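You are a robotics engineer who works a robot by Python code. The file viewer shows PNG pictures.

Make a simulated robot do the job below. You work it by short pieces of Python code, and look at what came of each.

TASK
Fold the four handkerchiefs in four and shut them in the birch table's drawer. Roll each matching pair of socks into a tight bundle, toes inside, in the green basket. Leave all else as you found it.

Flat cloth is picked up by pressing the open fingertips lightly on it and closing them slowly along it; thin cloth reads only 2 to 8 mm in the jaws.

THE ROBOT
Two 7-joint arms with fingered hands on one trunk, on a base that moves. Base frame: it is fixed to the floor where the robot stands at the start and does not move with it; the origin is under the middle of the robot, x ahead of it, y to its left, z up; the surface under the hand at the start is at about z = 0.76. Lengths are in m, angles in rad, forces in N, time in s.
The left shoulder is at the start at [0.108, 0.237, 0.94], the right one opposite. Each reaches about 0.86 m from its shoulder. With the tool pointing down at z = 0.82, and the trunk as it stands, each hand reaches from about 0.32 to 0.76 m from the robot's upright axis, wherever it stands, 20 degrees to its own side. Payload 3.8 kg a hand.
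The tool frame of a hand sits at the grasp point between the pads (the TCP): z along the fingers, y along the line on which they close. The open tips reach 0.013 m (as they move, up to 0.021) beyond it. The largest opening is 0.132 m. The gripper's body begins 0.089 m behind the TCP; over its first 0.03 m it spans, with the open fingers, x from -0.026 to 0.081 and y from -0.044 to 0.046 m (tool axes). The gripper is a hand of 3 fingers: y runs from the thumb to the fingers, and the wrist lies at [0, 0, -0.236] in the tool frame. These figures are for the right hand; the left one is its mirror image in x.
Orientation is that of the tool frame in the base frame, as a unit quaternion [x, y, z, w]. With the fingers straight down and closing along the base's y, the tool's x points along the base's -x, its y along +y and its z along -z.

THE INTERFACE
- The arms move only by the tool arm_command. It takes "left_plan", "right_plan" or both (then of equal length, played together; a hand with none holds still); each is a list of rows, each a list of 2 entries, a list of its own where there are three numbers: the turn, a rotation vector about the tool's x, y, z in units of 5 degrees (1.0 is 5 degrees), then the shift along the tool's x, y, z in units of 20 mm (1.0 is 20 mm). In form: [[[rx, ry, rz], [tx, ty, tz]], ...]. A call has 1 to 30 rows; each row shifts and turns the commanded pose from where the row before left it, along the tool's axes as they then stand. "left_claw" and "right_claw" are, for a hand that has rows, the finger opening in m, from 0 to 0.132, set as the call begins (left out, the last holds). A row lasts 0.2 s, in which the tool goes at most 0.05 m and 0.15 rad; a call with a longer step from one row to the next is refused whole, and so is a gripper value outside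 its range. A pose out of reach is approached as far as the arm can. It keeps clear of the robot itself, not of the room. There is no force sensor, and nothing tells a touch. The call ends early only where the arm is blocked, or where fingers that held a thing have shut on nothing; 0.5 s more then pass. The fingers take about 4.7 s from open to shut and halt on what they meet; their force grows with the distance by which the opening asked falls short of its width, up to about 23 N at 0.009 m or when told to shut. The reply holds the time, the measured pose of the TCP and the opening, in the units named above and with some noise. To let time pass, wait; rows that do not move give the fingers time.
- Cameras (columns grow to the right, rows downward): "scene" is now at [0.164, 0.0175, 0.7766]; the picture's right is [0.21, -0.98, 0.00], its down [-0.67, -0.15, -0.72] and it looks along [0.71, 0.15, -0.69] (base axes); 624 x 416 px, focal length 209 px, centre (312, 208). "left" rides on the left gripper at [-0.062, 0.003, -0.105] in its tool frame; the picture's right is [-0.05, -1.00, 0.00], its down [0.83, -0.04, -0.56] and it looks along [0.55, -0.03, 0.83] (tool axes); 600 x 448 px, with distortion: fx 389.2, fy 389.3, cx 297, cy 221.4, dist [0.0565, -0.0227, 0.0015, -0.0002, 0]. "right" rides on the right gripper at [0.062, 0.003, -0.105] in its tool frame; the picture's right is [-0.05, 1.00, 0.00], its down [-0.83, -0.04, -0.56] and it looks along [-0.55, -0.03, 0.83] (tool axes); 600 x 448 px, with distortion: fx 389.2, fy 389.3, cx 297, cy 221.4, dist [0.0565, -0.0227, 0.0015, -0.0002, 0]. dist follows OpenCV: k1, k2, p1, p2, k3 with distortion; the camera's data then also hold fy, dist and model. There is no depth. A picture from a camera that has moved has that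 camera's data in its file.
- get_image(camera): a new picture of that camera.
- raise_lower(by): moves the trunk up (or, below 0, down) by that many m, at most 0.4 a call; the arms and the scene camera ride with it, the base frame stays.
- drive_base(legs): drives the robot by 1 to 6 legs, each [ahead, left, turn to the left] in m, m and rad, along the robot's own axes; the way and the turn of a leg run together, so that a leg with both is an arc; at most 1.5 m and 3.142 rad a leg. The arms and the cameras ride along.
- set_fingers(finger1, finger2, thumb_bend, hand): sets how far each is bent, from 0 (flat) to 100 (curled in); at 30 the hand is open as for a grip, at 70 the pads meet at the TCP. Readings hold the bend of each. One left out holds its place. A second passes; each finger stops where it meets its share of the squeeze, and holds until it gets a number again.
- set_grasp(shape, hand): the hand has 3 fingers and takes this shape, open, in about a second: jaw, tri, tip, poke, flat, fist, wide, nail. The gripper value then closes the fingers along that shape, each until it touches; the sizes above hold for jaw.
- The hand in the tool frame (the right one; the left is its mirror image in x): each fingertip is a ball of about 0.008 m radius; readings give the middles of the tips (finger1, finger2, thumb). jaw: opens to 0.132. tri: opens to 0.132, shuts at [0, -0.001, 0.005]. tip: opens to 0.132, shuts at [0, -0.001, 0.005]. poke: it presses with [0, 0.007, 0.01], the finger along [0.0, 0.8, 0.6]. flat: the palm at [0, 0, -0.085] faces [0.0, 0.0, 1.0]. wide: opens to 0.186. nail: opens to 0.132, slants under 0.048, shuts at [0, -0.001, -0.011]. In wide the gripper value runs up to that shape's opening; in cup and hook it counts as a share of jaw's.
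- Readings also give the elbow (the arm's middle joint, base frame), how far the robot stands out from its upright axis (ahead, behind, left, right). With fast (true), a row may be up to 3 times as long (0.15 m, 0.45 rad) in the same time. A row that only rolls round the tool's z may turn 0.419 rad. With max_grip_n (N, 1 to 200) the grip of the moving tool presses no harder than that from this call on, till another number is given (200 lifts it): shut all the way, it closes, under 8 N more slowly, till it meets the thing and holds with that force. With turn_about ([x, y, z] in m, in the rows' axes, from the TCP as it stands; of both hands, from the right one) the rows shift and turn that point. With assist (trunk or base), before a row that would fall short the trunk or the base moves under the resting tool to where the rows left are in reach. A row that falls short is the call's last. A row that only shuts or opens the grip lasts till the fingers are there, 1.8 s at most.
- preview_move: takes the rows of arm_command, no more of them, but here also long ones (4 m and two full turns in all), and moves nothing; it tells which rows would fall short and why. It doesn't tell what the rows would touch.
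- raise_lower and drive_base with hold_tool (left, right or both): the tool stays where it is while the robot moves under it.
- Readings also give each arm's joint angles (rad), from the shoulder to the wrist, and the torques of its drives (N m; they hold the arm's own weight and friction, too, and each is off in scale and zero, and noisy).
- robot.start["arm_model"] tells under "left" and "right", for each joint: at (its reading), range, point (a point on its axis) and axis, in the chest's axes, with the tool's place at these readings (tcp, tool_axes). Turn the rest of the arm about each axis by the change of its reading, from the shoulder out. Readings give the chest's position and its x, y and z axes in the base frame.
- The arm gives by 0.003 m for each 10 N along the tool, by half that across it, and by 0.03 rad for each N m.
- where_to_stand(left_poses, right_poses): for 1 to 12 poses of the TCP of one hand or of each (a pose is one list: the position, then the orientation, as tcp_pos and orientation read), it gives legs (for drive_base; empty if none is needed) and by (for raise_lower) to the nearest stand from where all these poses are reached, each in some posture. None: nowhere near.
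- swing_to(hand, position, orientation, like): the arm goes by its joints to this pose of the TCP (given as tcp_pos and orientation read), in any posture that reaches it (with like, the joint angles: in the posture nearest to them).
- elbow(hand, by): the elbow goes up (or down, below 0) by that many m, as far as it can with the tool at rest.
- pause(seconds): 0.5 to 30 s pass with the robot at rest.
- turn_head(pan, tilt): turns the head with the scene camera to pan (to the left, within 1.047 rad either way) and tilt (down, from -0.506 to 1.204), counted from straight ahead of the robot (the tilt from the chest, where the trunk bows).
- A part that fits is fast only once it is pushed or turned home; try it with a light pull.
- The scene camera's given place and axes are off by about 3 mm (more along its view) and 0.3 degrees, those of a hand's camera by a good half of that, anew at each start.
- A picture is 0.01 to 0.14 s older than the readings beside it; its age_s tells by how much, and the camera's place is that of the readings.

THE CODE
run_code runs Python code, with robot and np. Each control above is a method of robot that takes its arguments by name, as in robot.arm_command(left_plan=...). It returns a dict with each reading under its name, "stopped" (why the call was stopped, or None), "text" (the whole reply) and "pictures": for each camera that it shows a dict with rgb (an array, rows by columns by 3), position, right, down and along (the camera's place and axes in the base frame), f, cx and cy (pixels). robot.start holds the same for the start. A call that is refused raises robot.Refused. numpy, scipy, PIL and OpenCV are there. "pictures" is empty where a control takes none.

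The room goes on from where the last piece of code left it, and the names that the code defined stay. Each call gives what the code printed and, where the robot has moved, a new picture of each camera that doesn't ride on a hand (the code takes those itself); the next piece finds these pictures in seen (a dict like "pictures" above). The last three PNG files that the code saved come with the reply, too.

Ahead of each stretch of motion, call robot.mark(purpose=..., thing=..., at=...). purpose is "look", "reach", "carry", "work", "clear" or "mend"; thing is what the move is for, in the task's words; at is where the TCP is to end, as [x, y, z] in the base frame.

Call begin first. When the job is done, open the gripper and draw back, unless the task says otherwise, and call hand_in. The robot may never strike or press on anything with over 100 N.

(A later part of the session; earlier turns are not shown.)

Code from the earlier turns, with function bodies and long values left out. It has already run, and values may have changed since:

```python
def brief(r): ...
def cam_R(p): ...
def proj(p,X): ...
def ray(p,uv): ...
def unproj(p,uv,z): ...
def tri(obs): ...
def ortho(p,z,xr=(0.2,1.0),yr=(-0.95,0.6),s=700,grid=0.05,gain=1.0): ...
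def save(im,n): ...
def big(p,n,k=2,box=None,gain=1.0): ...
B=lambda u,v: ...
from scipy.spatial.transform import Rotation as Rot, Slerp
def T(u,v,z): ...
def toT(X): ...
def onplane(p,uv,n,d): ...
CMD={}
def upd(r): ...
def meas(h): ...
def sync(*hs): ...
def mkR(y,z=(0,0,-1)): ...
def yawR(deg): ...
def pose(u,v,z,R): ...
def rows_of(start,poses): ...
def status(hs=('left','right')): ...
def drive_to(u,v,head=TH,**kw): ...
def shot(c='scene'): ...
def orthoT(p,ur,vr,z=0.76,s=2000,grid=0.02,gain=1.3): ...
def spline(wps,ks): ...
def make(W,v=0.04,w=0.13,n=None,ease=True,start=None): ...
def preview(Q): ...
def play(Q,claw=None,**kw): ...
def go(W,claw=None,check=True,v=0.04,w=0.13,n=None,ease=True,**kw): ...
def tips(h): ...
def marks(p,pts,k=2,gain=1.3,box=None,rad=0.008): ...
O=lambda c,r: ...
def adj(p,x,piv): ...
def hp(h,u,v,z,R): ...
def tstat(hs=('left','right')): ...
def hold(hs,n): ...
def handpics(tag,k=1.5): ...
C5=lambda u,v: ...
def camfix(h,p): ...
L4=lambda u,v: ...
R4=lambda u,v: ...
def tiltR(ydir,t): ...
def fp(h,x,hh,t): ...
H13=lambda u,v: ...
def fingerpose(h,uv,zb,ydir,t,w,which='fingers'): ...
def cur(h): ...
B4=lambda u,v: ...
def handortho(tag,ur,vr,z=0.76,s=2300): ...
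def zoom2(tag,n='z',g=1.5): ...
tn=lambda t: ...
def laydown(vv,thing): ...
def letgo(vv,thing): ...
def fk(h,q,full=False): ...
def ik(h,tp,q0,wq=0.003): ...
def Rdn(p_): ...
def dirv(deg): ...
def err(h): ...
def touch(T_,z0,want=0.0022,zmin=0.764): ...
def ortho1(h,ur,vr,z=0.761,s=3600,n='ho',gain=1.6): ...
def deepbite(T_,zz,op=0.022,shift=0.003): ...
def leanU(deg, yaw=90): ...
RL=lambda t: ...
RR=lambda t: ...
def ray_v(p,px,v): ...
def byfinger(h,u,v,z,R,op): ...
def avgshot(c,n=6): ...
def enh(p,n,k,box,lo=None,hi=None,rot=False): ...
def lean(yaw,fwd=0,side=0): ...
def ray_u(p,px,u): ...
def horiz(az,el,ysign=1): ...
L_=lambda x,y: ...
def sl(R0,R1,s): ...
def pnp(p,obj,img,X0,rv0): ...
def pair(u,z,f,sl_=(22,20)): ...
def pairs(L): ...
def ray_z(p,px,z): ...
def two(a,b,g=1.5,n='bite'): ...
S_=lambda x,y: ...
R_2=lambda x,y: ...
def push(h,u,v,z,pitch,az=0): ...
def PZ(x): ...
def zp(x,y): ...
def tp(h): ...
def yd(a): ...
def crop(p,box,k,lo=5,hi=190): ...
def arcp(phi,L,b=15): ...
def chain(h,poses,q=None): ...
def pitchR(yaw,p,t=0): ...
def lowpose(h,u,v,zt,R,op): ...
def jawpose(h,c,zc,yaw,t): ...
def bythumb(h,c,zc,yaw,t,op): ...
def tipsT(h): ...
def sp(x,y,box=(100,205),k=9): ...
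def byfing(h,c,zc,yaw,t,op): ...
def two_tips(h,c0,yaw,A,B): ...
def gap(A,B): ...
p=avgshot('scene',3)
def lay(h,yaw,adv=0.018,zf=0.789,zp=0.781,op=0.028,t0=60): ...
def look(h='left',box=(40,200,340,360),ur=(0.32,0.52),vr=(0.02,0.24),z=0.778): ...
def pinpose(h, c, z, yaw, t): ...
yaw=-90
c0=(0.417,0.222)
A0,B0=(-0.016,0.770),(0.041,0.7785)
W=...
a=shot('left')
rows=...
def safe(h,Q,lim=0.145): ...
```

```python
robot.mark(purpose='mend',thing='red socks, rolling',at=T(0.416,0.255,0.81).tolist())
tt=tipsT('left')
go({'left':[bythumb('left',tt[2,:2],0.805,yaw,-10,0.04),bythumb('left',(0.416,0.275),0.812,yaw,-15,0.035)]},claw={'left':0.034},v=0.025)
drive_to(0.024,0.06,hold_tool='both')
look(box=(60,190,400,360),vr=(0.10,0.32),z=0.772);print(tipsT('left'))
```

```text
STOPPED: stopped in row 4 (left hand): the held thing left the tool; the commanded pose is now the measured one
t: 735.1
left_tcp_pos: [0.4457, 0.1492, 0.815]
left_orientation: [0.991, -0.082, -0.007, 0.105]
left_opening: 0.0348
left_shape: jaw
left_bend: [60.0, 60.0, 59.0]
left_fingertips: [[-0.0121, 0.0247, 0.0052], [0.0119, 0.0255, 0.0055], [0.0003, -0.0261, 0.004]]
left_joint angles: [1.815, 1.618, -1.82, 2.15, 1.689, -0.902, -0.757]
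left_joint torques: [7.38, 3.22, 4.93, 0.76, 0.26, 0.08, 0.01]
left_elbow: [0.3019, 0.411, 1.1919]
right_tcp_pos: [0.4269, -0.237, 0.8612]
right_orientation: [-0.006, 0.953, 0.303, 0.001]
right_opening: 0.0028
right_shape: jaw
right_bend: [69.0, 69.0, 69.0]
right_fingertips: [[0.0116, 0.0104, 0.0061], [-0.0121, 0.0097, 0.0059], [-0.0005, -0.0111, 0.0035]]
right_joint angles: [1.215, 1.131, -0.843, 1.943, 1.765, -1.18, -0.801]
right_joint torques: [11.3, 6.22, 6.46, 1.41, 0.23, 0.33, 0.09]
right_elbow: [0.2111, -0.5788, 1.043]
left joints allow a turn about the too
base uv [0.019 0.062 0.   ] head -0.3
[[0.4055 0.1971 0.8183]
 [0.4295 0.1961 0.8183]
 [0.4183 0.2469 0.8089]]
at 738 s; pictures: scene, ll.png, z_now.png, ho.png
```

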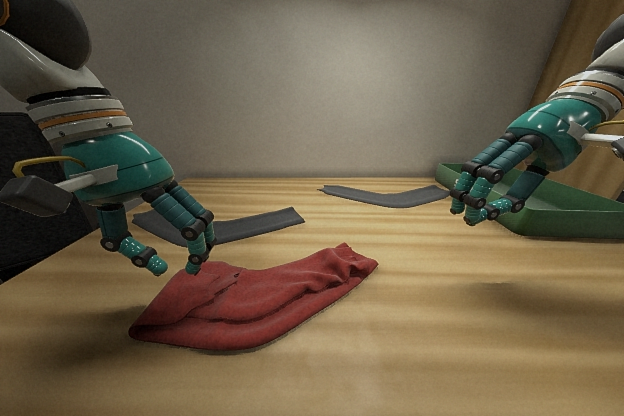

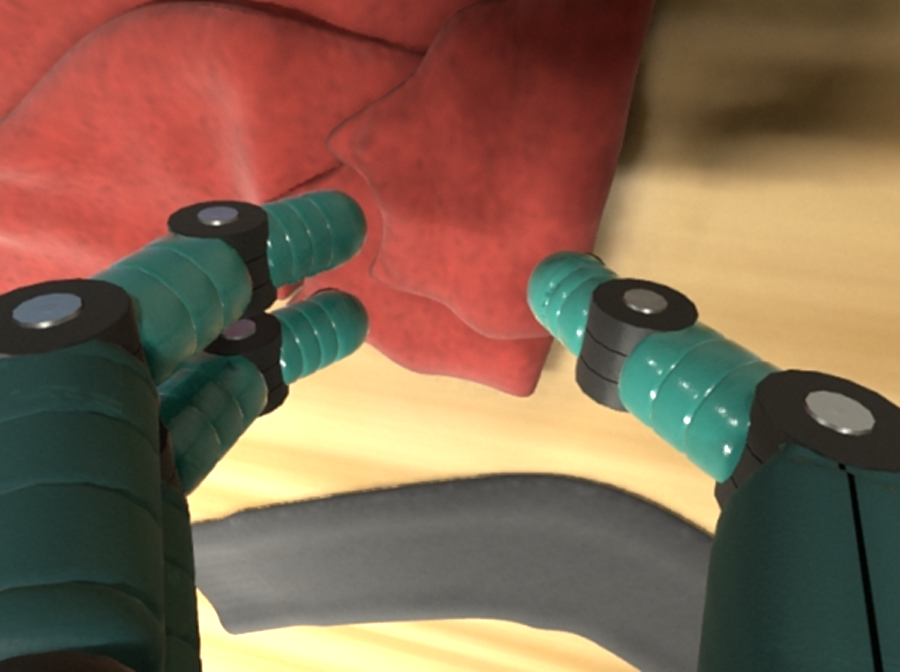

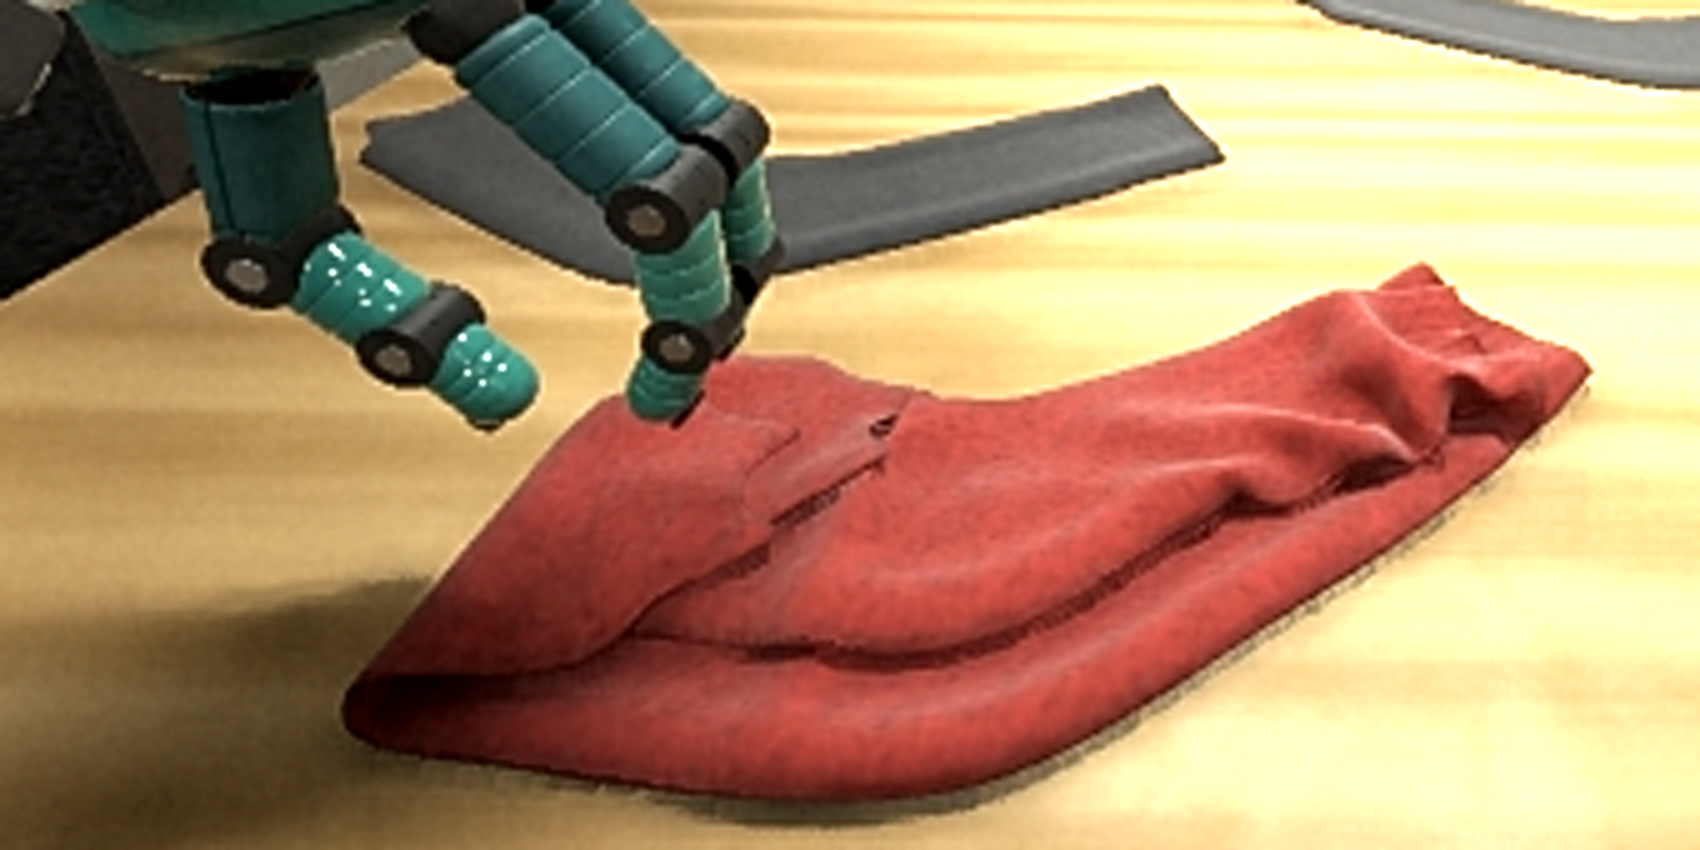

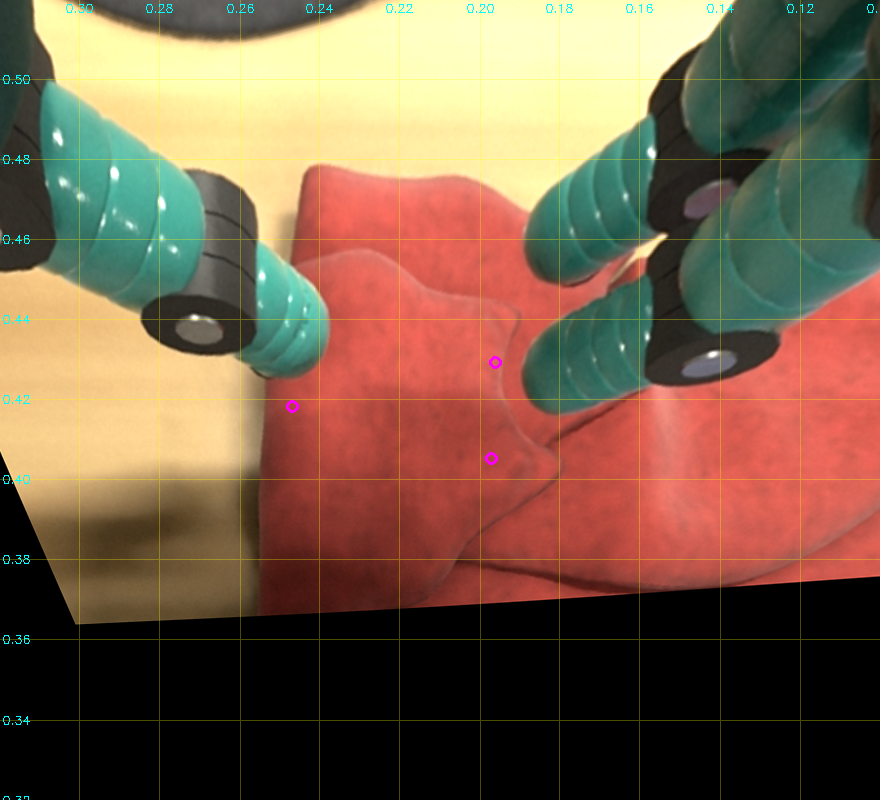

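```python
robot.mark(purpose='work',thing='red socks, rolling',at=T(0.416,0.175,0.795).tolist())
yaw=-88;c0=(0.415,0.253)
A0,B0=(-0.017,0.7695),(0.028,0.778)
W={'left':[two_tips('left',c0,yaw,(-0.016,0.795),(0.030,0.805)),two_tips('left',c0,yaw,A0,B0)]}
go(W,claw={'left':0.029},v=0.02);print(tipsT('left'),err('left'));a=shot('left')
rows=[((-0.011,0.7695),B0),((-0.005,0.770),(0.028,0.779)),((0.000,0.772),(0.028,0.781)),((0.005,0.7745),(0.028,0.783)),((0.008,0.777),(0.027,0.785))]
Q=safe('left',[two_tips('left',c0,yaw,*r) for r in rows])
play({'left':Q+[Q[-1]]*2},{'left':0.002});print(tipsT('left'),err('left'))
two(a,shot('left'),1.5)
p=avgshot('scene',3);enh(p,'z_now',5,(60,190,400,360),lo=5,hi=150)
```

```text
[[0.4041 0.2245 0.7788]
 [0.4282 0.2256 0.7786]
 [0.4142 0.27   0.7703]] [ 8.96270195e-05 -2.67722980e-04  7.35388155e-04]
[[0.4038 0.2284 0.7817]
 [0.4278 0.229  0.7821]
 [0.4157 0.2451 0.7767]] [ 7.94899446e-05 -6.34521064e-07  2.58612312e-04]
at 742 s; pictures: scene, bite.png, z_now.png
```

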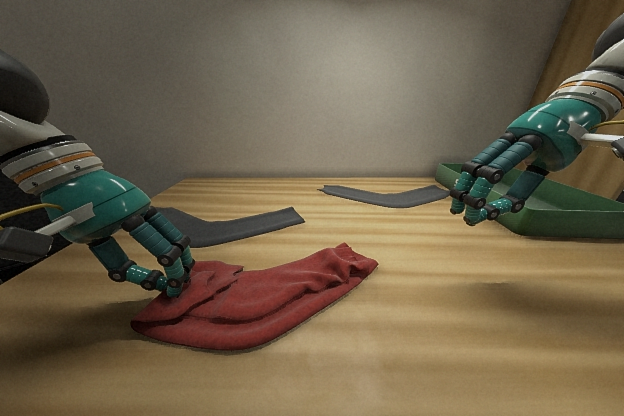

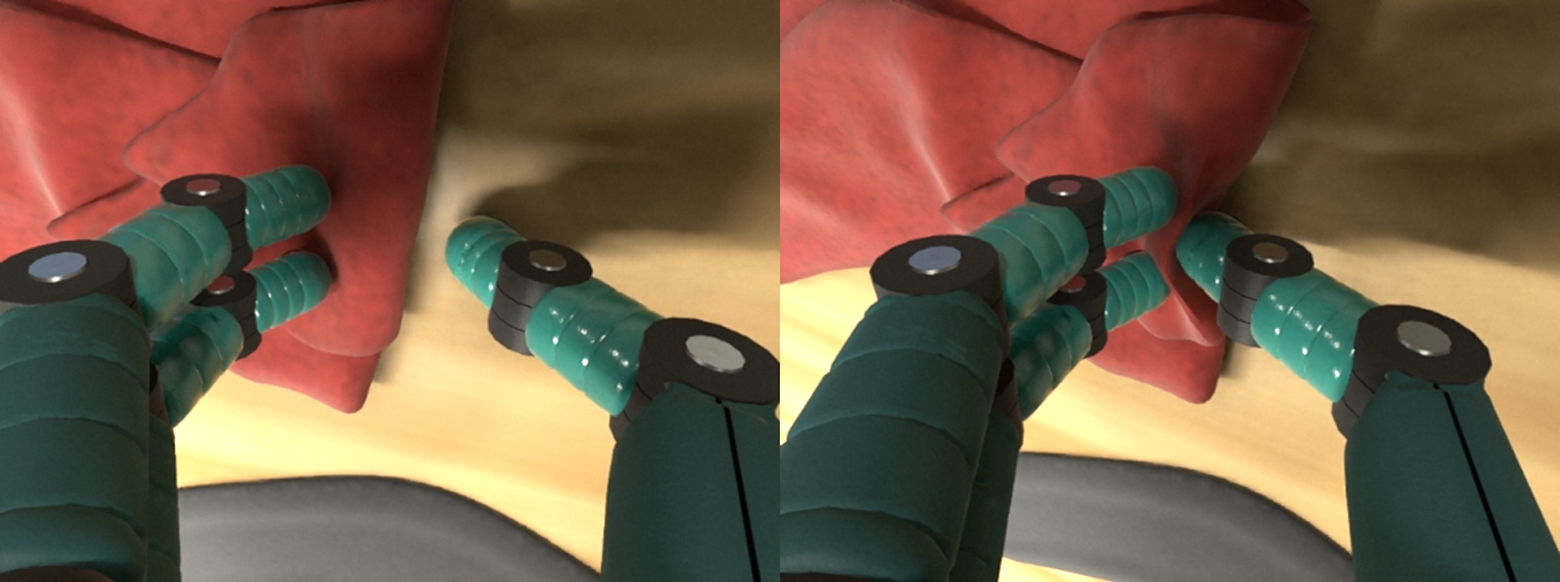

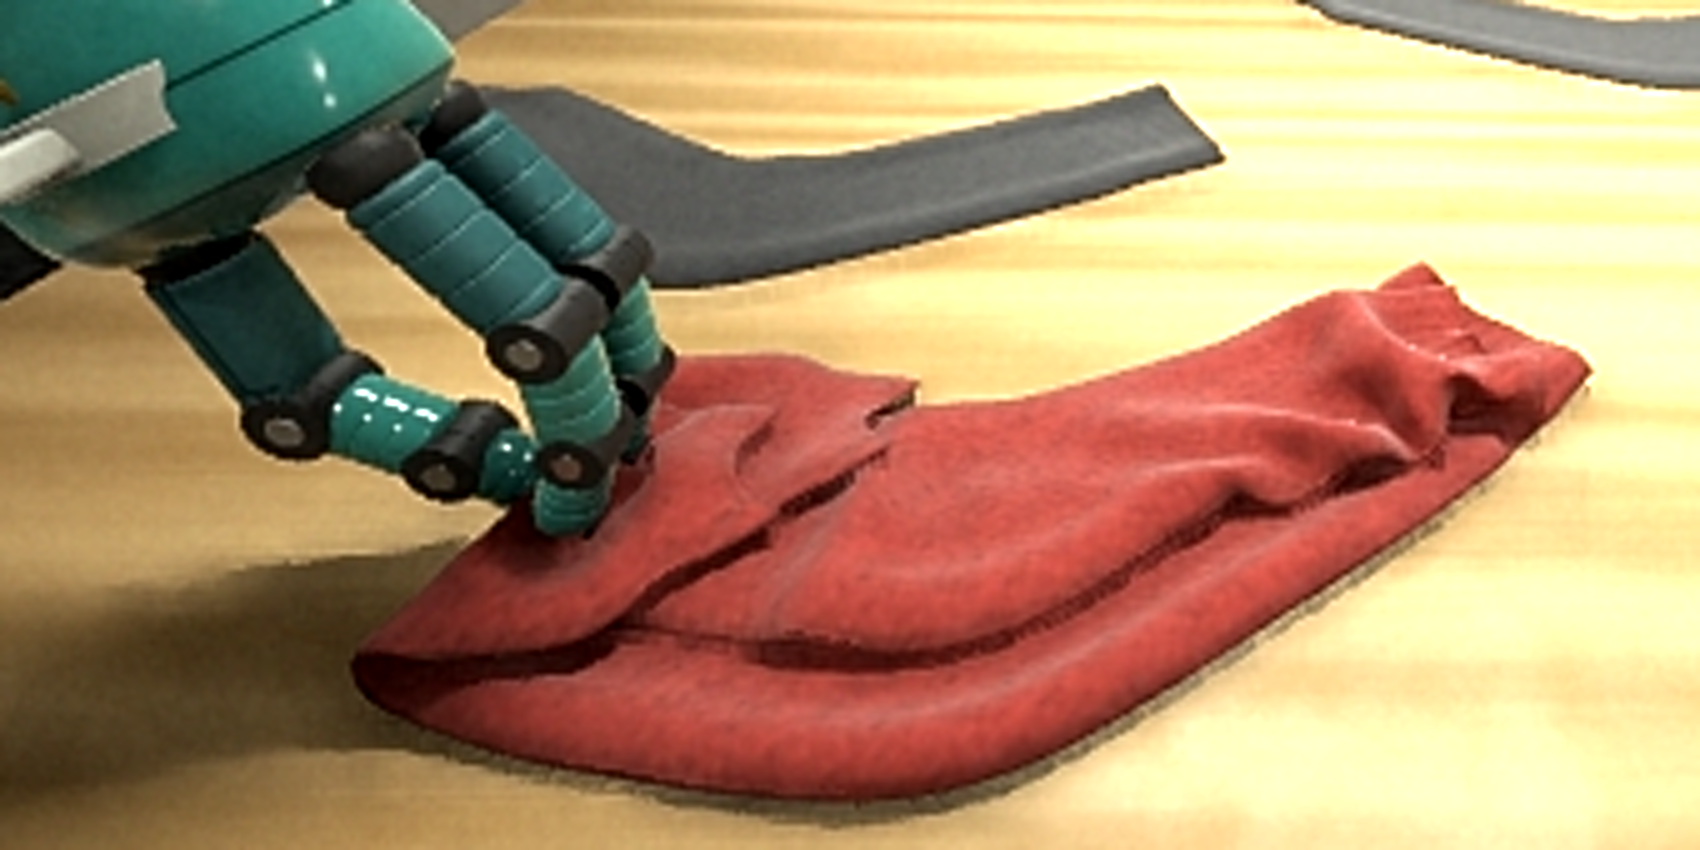

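```python
rows=[((0.007,0.774),(0.029,0.786)),((0.006,0.771),(0.034,0.789)),((0.005,0.7695),(0.040,0.788)),((0.004,0.7695),(0.044,0.781))]
play({'left':safe('left',[two_tips('left',c0,yaw,*r) for r in rows])},{'left':0.024});print(tipsT('left'));a=shot('left')
rows=[((0.009,0.7695),(0.043,0.779)),((0.015,0.770),(0.043,0.780)),((0.020,0.772),(0.042,0.782)),((0.022,0.773),(0.041,0.784))]
Q=safe('left',[two_tips('left',c0,yaw,*r) for r in rows])
play({'left':Q+[Q[-1]]*2},{'left':0.002});print(tipsT('left'),err('left'))
two(a,shot('left'),1.5)
p=avgshot('scene',3);enh(p,'z_now',5,(60,190,400,360),lo=5,hi=150)
```

```text
[[0.4041 0.2149 0.7811]
 [0.4288 0.2138 0.781 ]
 [0.4154 0.2429 0.7738]]
[[0.4045 0.2115 0.7854]
 [0.4293 0.2123 0.7853]
 [0.4164 0.2297 0.7781]] [0.00039589 0.00020392 0.00035506]
at 745 s; pictures: scene, bite.png, z_now.png
```

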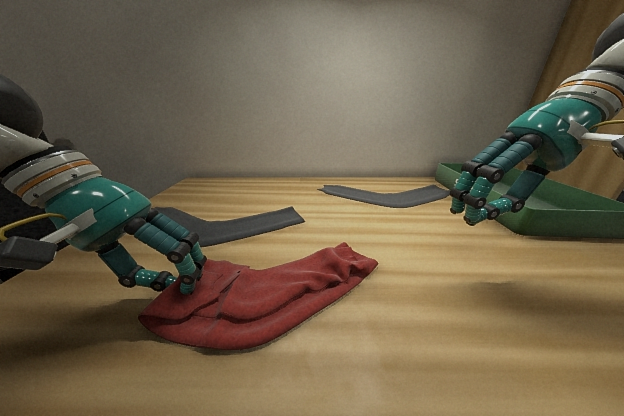

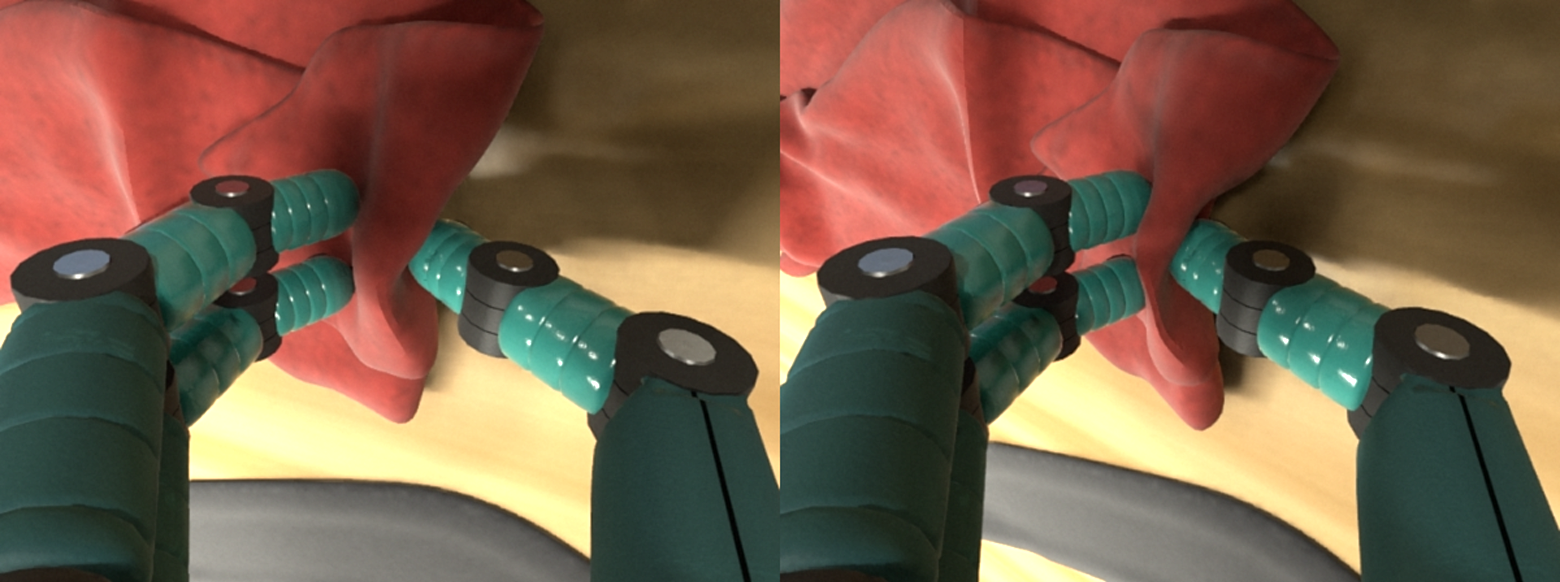

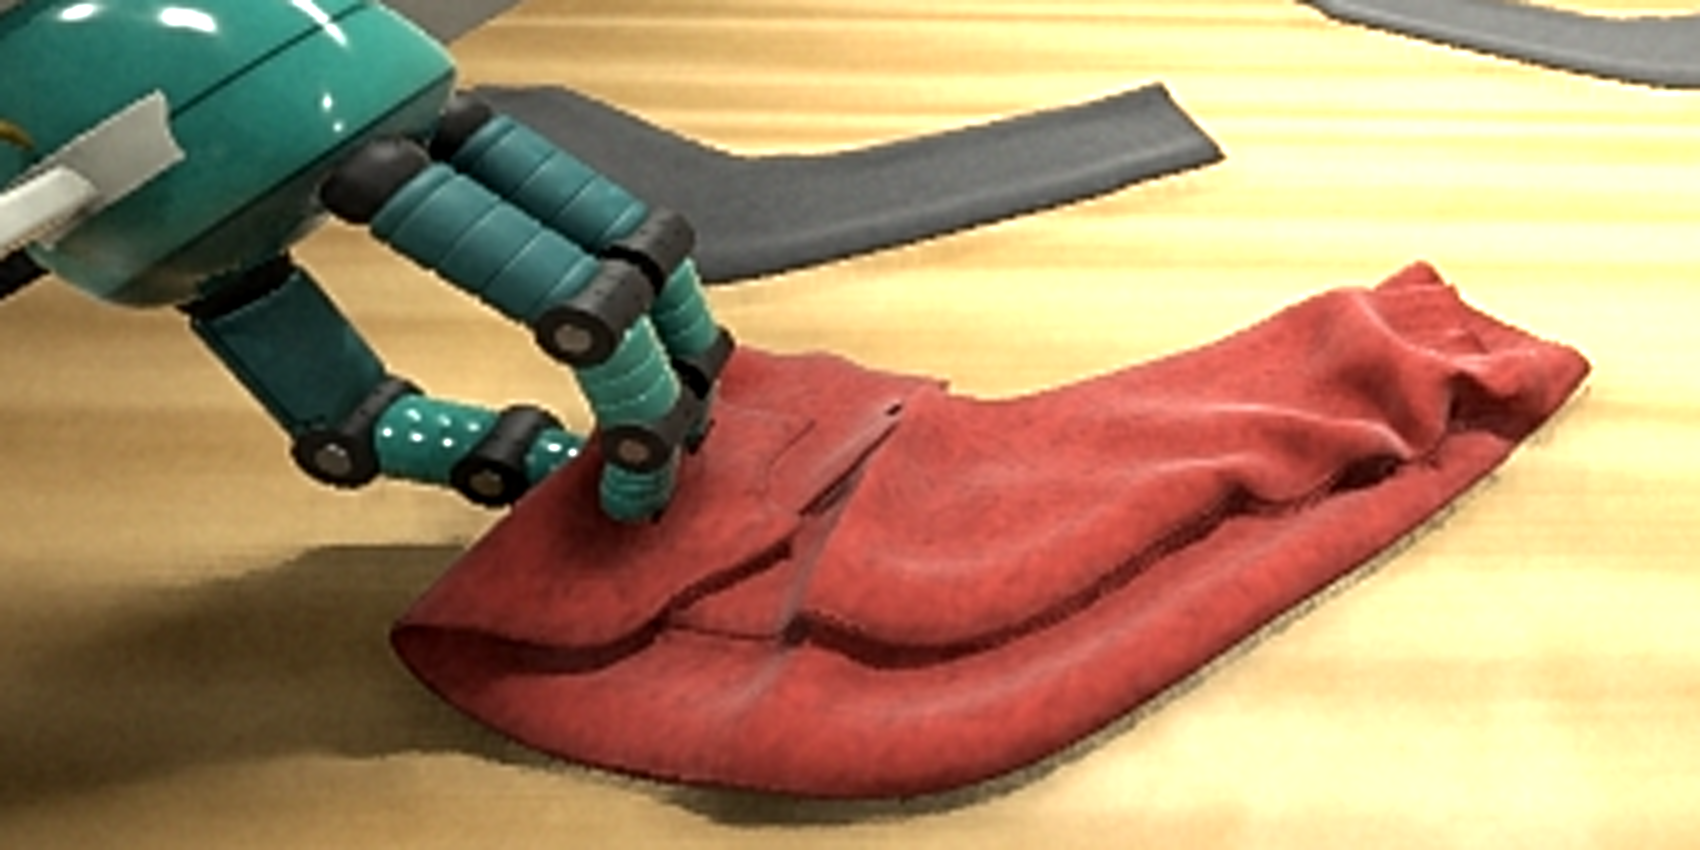

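```python
c=(0.4165,0.221);e=np.array(yd(yaw))
def JP(s,z,t,dy=0,du=0): return jawpose('left',np.array(c)+s*e+[du,0],z,yaw+dy,t)
go({'left':[JP(0.0,0.803,-12),JP(0.012,0.822,15),JP(0.028,0.818,45,3)]},v=0.016,w=0.13)
look(box=(60,170,400,360),ur=None)
```

```text
at 749 s; pictures: scene, ll.png, z_now.png
```

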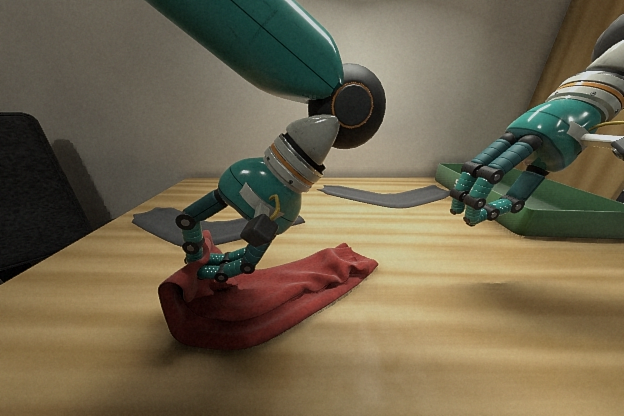

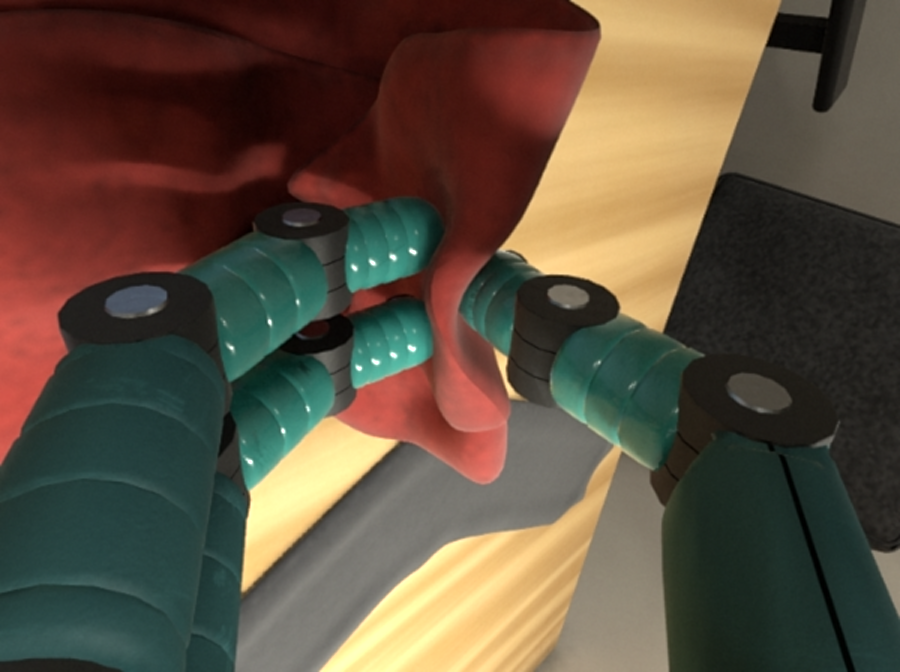

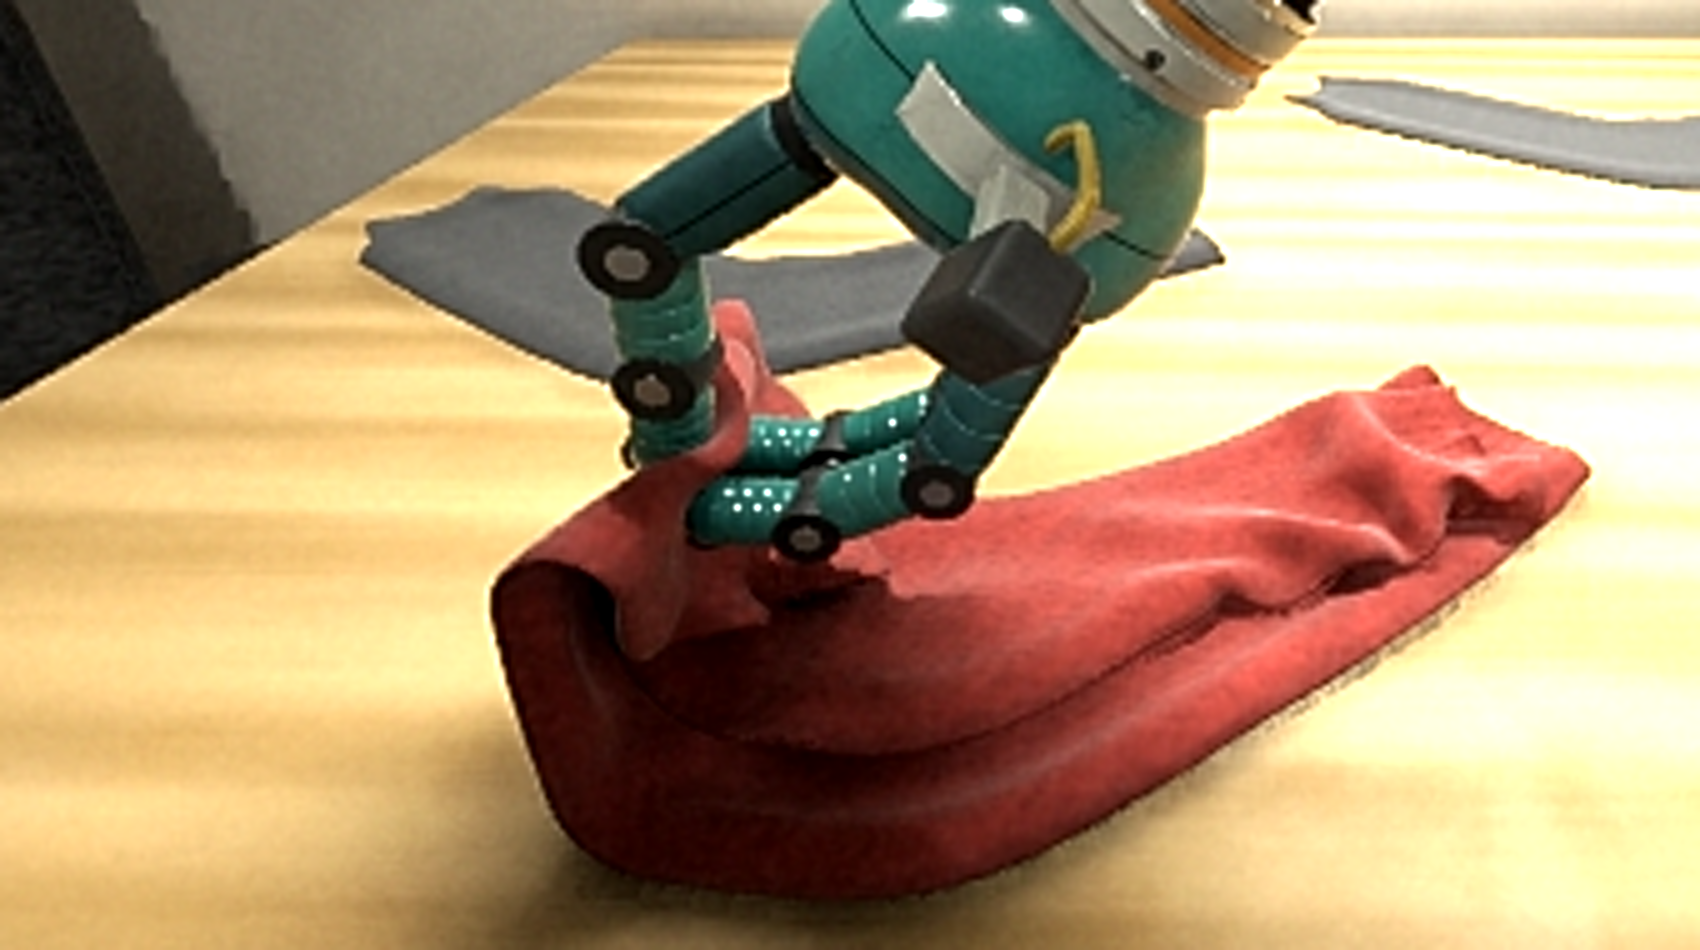

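```python
robot.mark(purpose='mend',thing='red socks, rolling',at=T(0.416,0.21,0.785).tolist())
W={'left':[JP(0.014,0.808,18),JP(0.004,0.79,-5),JP(0.002,0.779,-10)],
   'right':[pinpose('right',(0.465,-0.09),0.85,105,-37),pinpose('right',(0.465,0.0),0.825,112,-38),pinpose('right',(0.465,0.045),0.80,115,-38)]}
go(W,v=0.035)
th=tipsT('left')[2];print(th)
rows=[(0.001,0.777,-12,0.006),(0.004,0.776,-15,0.012),(0.008,0.775,-17,0.018),(0.012,0.774,-17,0.023),(0.016,0.774,-17,0.029),(0.019,0.774,-16,0.034),(0.021,0.774,-15,0.040),(0.022,0.774,-14,0.045),(0.022,0.774,-13,0.05)]
QL=[bythumb('left',th[:2]-s*e,z,yaw,t,o) for s,z,t,o in rows]
QR=make({'right':[pinpose('right',(0.465,0.055),0.7735,115,-38)]},n=9)['right']
play({'left':QL,'right':QR},{'left':0.05});print(tipsT('left'),tipsT('right'),err('right'))
look(box=(60,170,400,360),vr=(0.08,0.30),z=0.775)
```

```text
[0.417  0.2276 0.7804]
[[0.4072 0.1832 0.7882]
 [0.4309 0.1845 0.7881]
 [0.4171 0.2494 0.7725]] [[0.4506 0.0583 0.7776]
 [0.4724 0.0677 0.7773]
 [0.4689 0.0482 0.7692]] [ 0.0003415  -0.00077865  0.00153964]
at 753 s; pictures: scene, ll.png, z_now.png, ho.png
```

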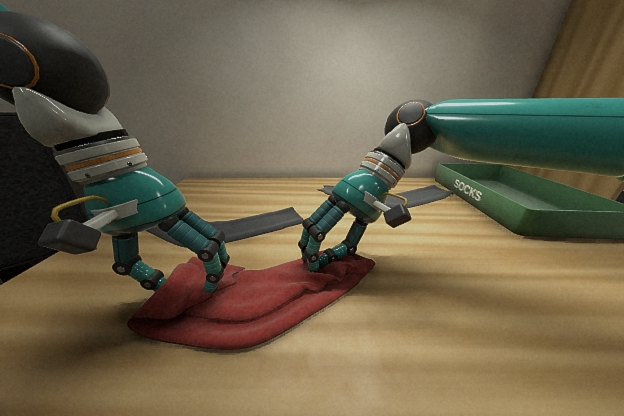

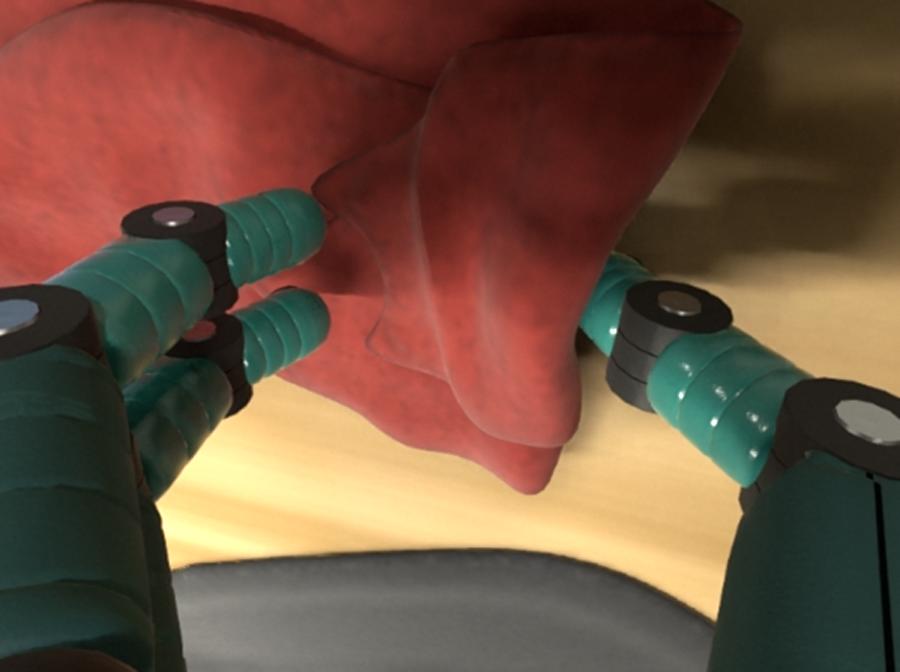

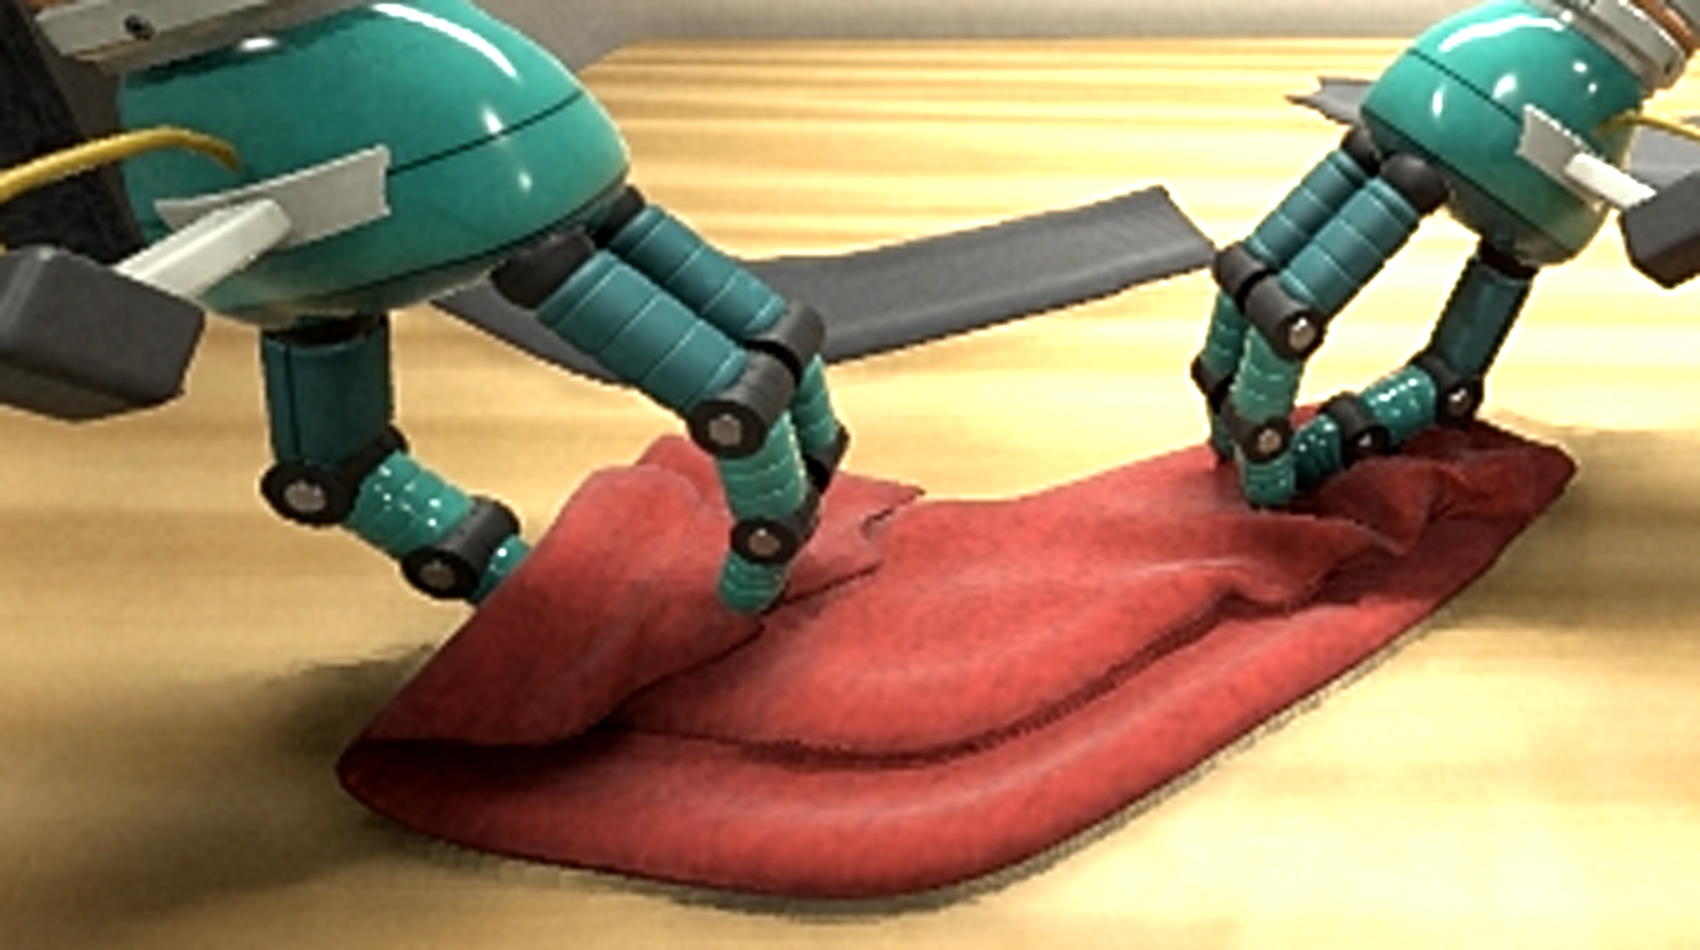

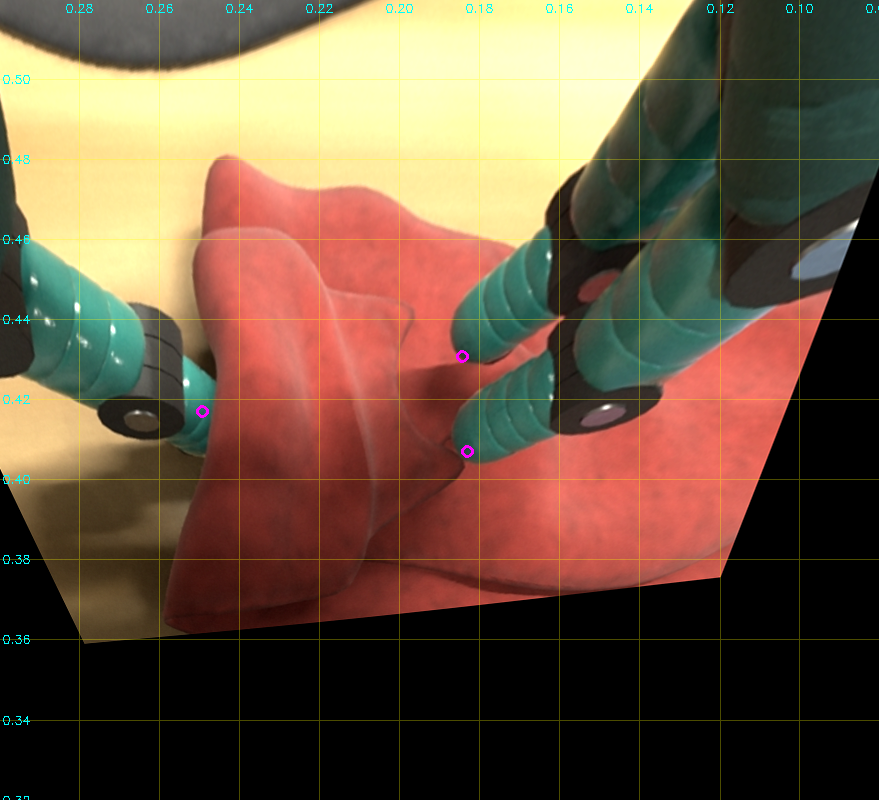

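```python
robot.mark(purpose='work',thing='red socks, rolling',at=T(0.417,0.235,0.782).tolist())
yaw=-88;c0=(0.417,0.245);e=np.array(yd(yaw))
A0=(-0.010,0.774)
go({'left':[two_tips('left',c0,yaw,A0,(0.056,0.7772))]},n=2);print(tipsT('left'),err('left'));a=shot('left')
rows=[(A0,(max(0.056-0.0056*i,0.012),0.7772+0.0015*min(1,i/8))) for i in range(1,10)]
Q=safe('left',[two_tips('left',c0,yaw,*r) for r in rows])
play({'left':Q+[Q[-1]]},{'left':0.002});print(tipsT('left'),err('left'))
two(a,shot('left'),1.5)
p=avgshot('scene',3);enh(p,'z_now',5,(60,190,400,360),lo=5,hi=150)
```

```text
[[0.4073 0.1878 0.7768]
 [0.431  0.1891 0.7769]
 [0.4171 0.2557 0.773 ]] [-1.31879419e-04 -2.11117154e-04  8.10659689e-05]
[[0.4056 0.2324 0.7766]
 [0.4296 0.2342 0.7763]
 [0.4164 0.2545 0.7731]] [ 0.00014027 -0.00030853  0.00044484]
at 757 s; pictures: scene, bite.png, z_now.png
```

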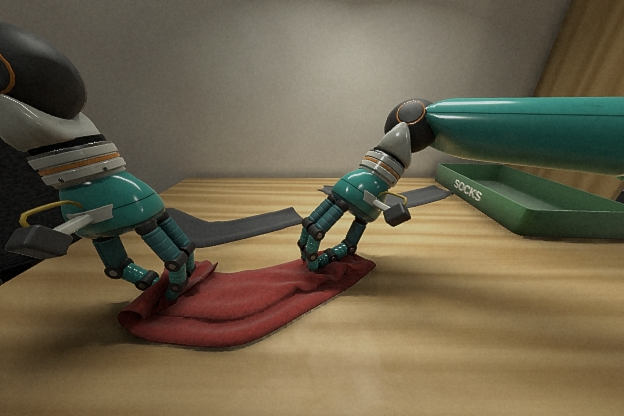

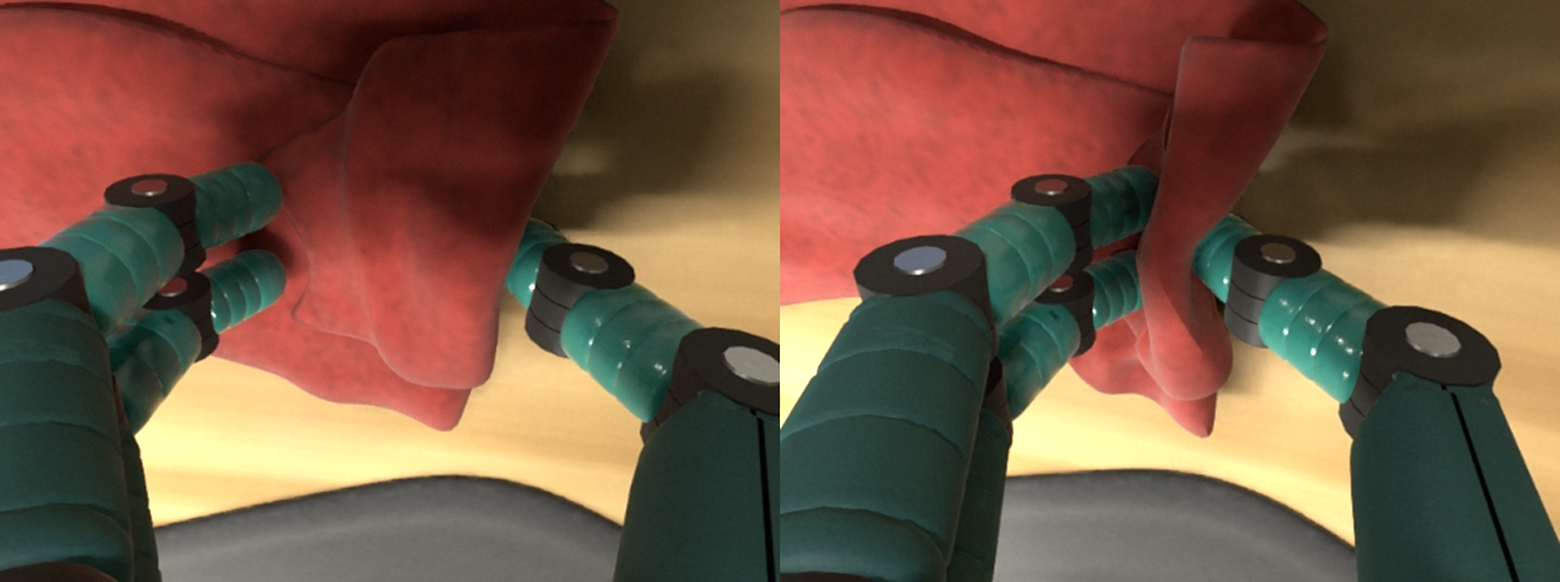

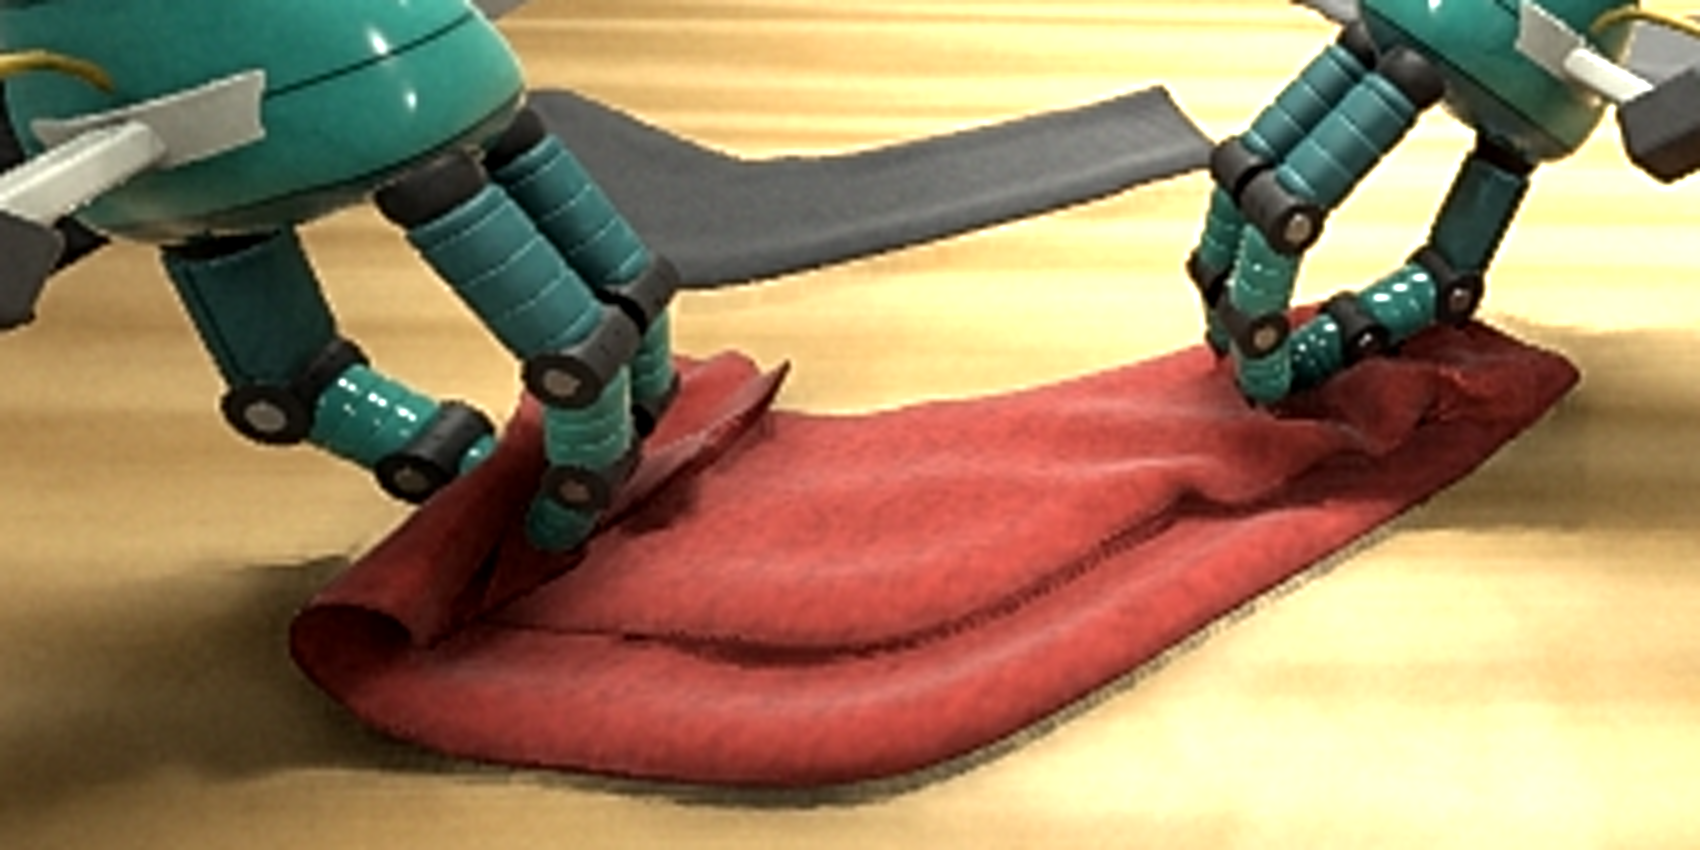

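```python
F=np.array([0.4176,0.2333])
go({'left':[byfing('left',F+0.004*e,0.779,yaw,15,0.006),byfing('left',F+0.012*e,0.783,yaw,40,0.006),byfing('left',F+0.02*e,0.786,yaw,55,0.006)]},w=0.13)
th=tipsT('left')[2];print(tipsT('left'));a=shot('left');s1=avgshot('scene',2)
rows=[(0.002,0.804,48,0.004),(0.004,0.805,40,0.009),(0.006,0.804,32,0.015),(0.008,0.802,24,0.020),(0.010,0.799,16,0.024),(0.012,0.795,8,0.024),(0.014,0.790,0,0.024),(0.015,0.786,-8,0.024),(0.016,0.784,-15,0.024)]
play({'left':safe('left',[bythumb('left',th[:2]+s*e+[-0.0008*i,0],z,yaw,t,o) for i,(s,z,t,o) in enumerate(rows)])},{'left':0.024});print(tipsT('left'),err('left'))
look(box=(60,170,400,360),vr=(0.08,0.30),z=0.778)
```

```text
[[0.4065 0.2143 0.7894]
 [0.4291 0.2164 0.788 ]
 [0.4179 0.2264 0.8054]]
[[0.4018 0.171  0.7937]
 [0.4253 0.1706 0.7945]
 [0.4123 0.2099 0.7843]] [4.48664494e-05 1.33791558e-04 2.01096748e-04]
at 762 s; pictures: scene, ll.png, z_now.png, ho.png
```

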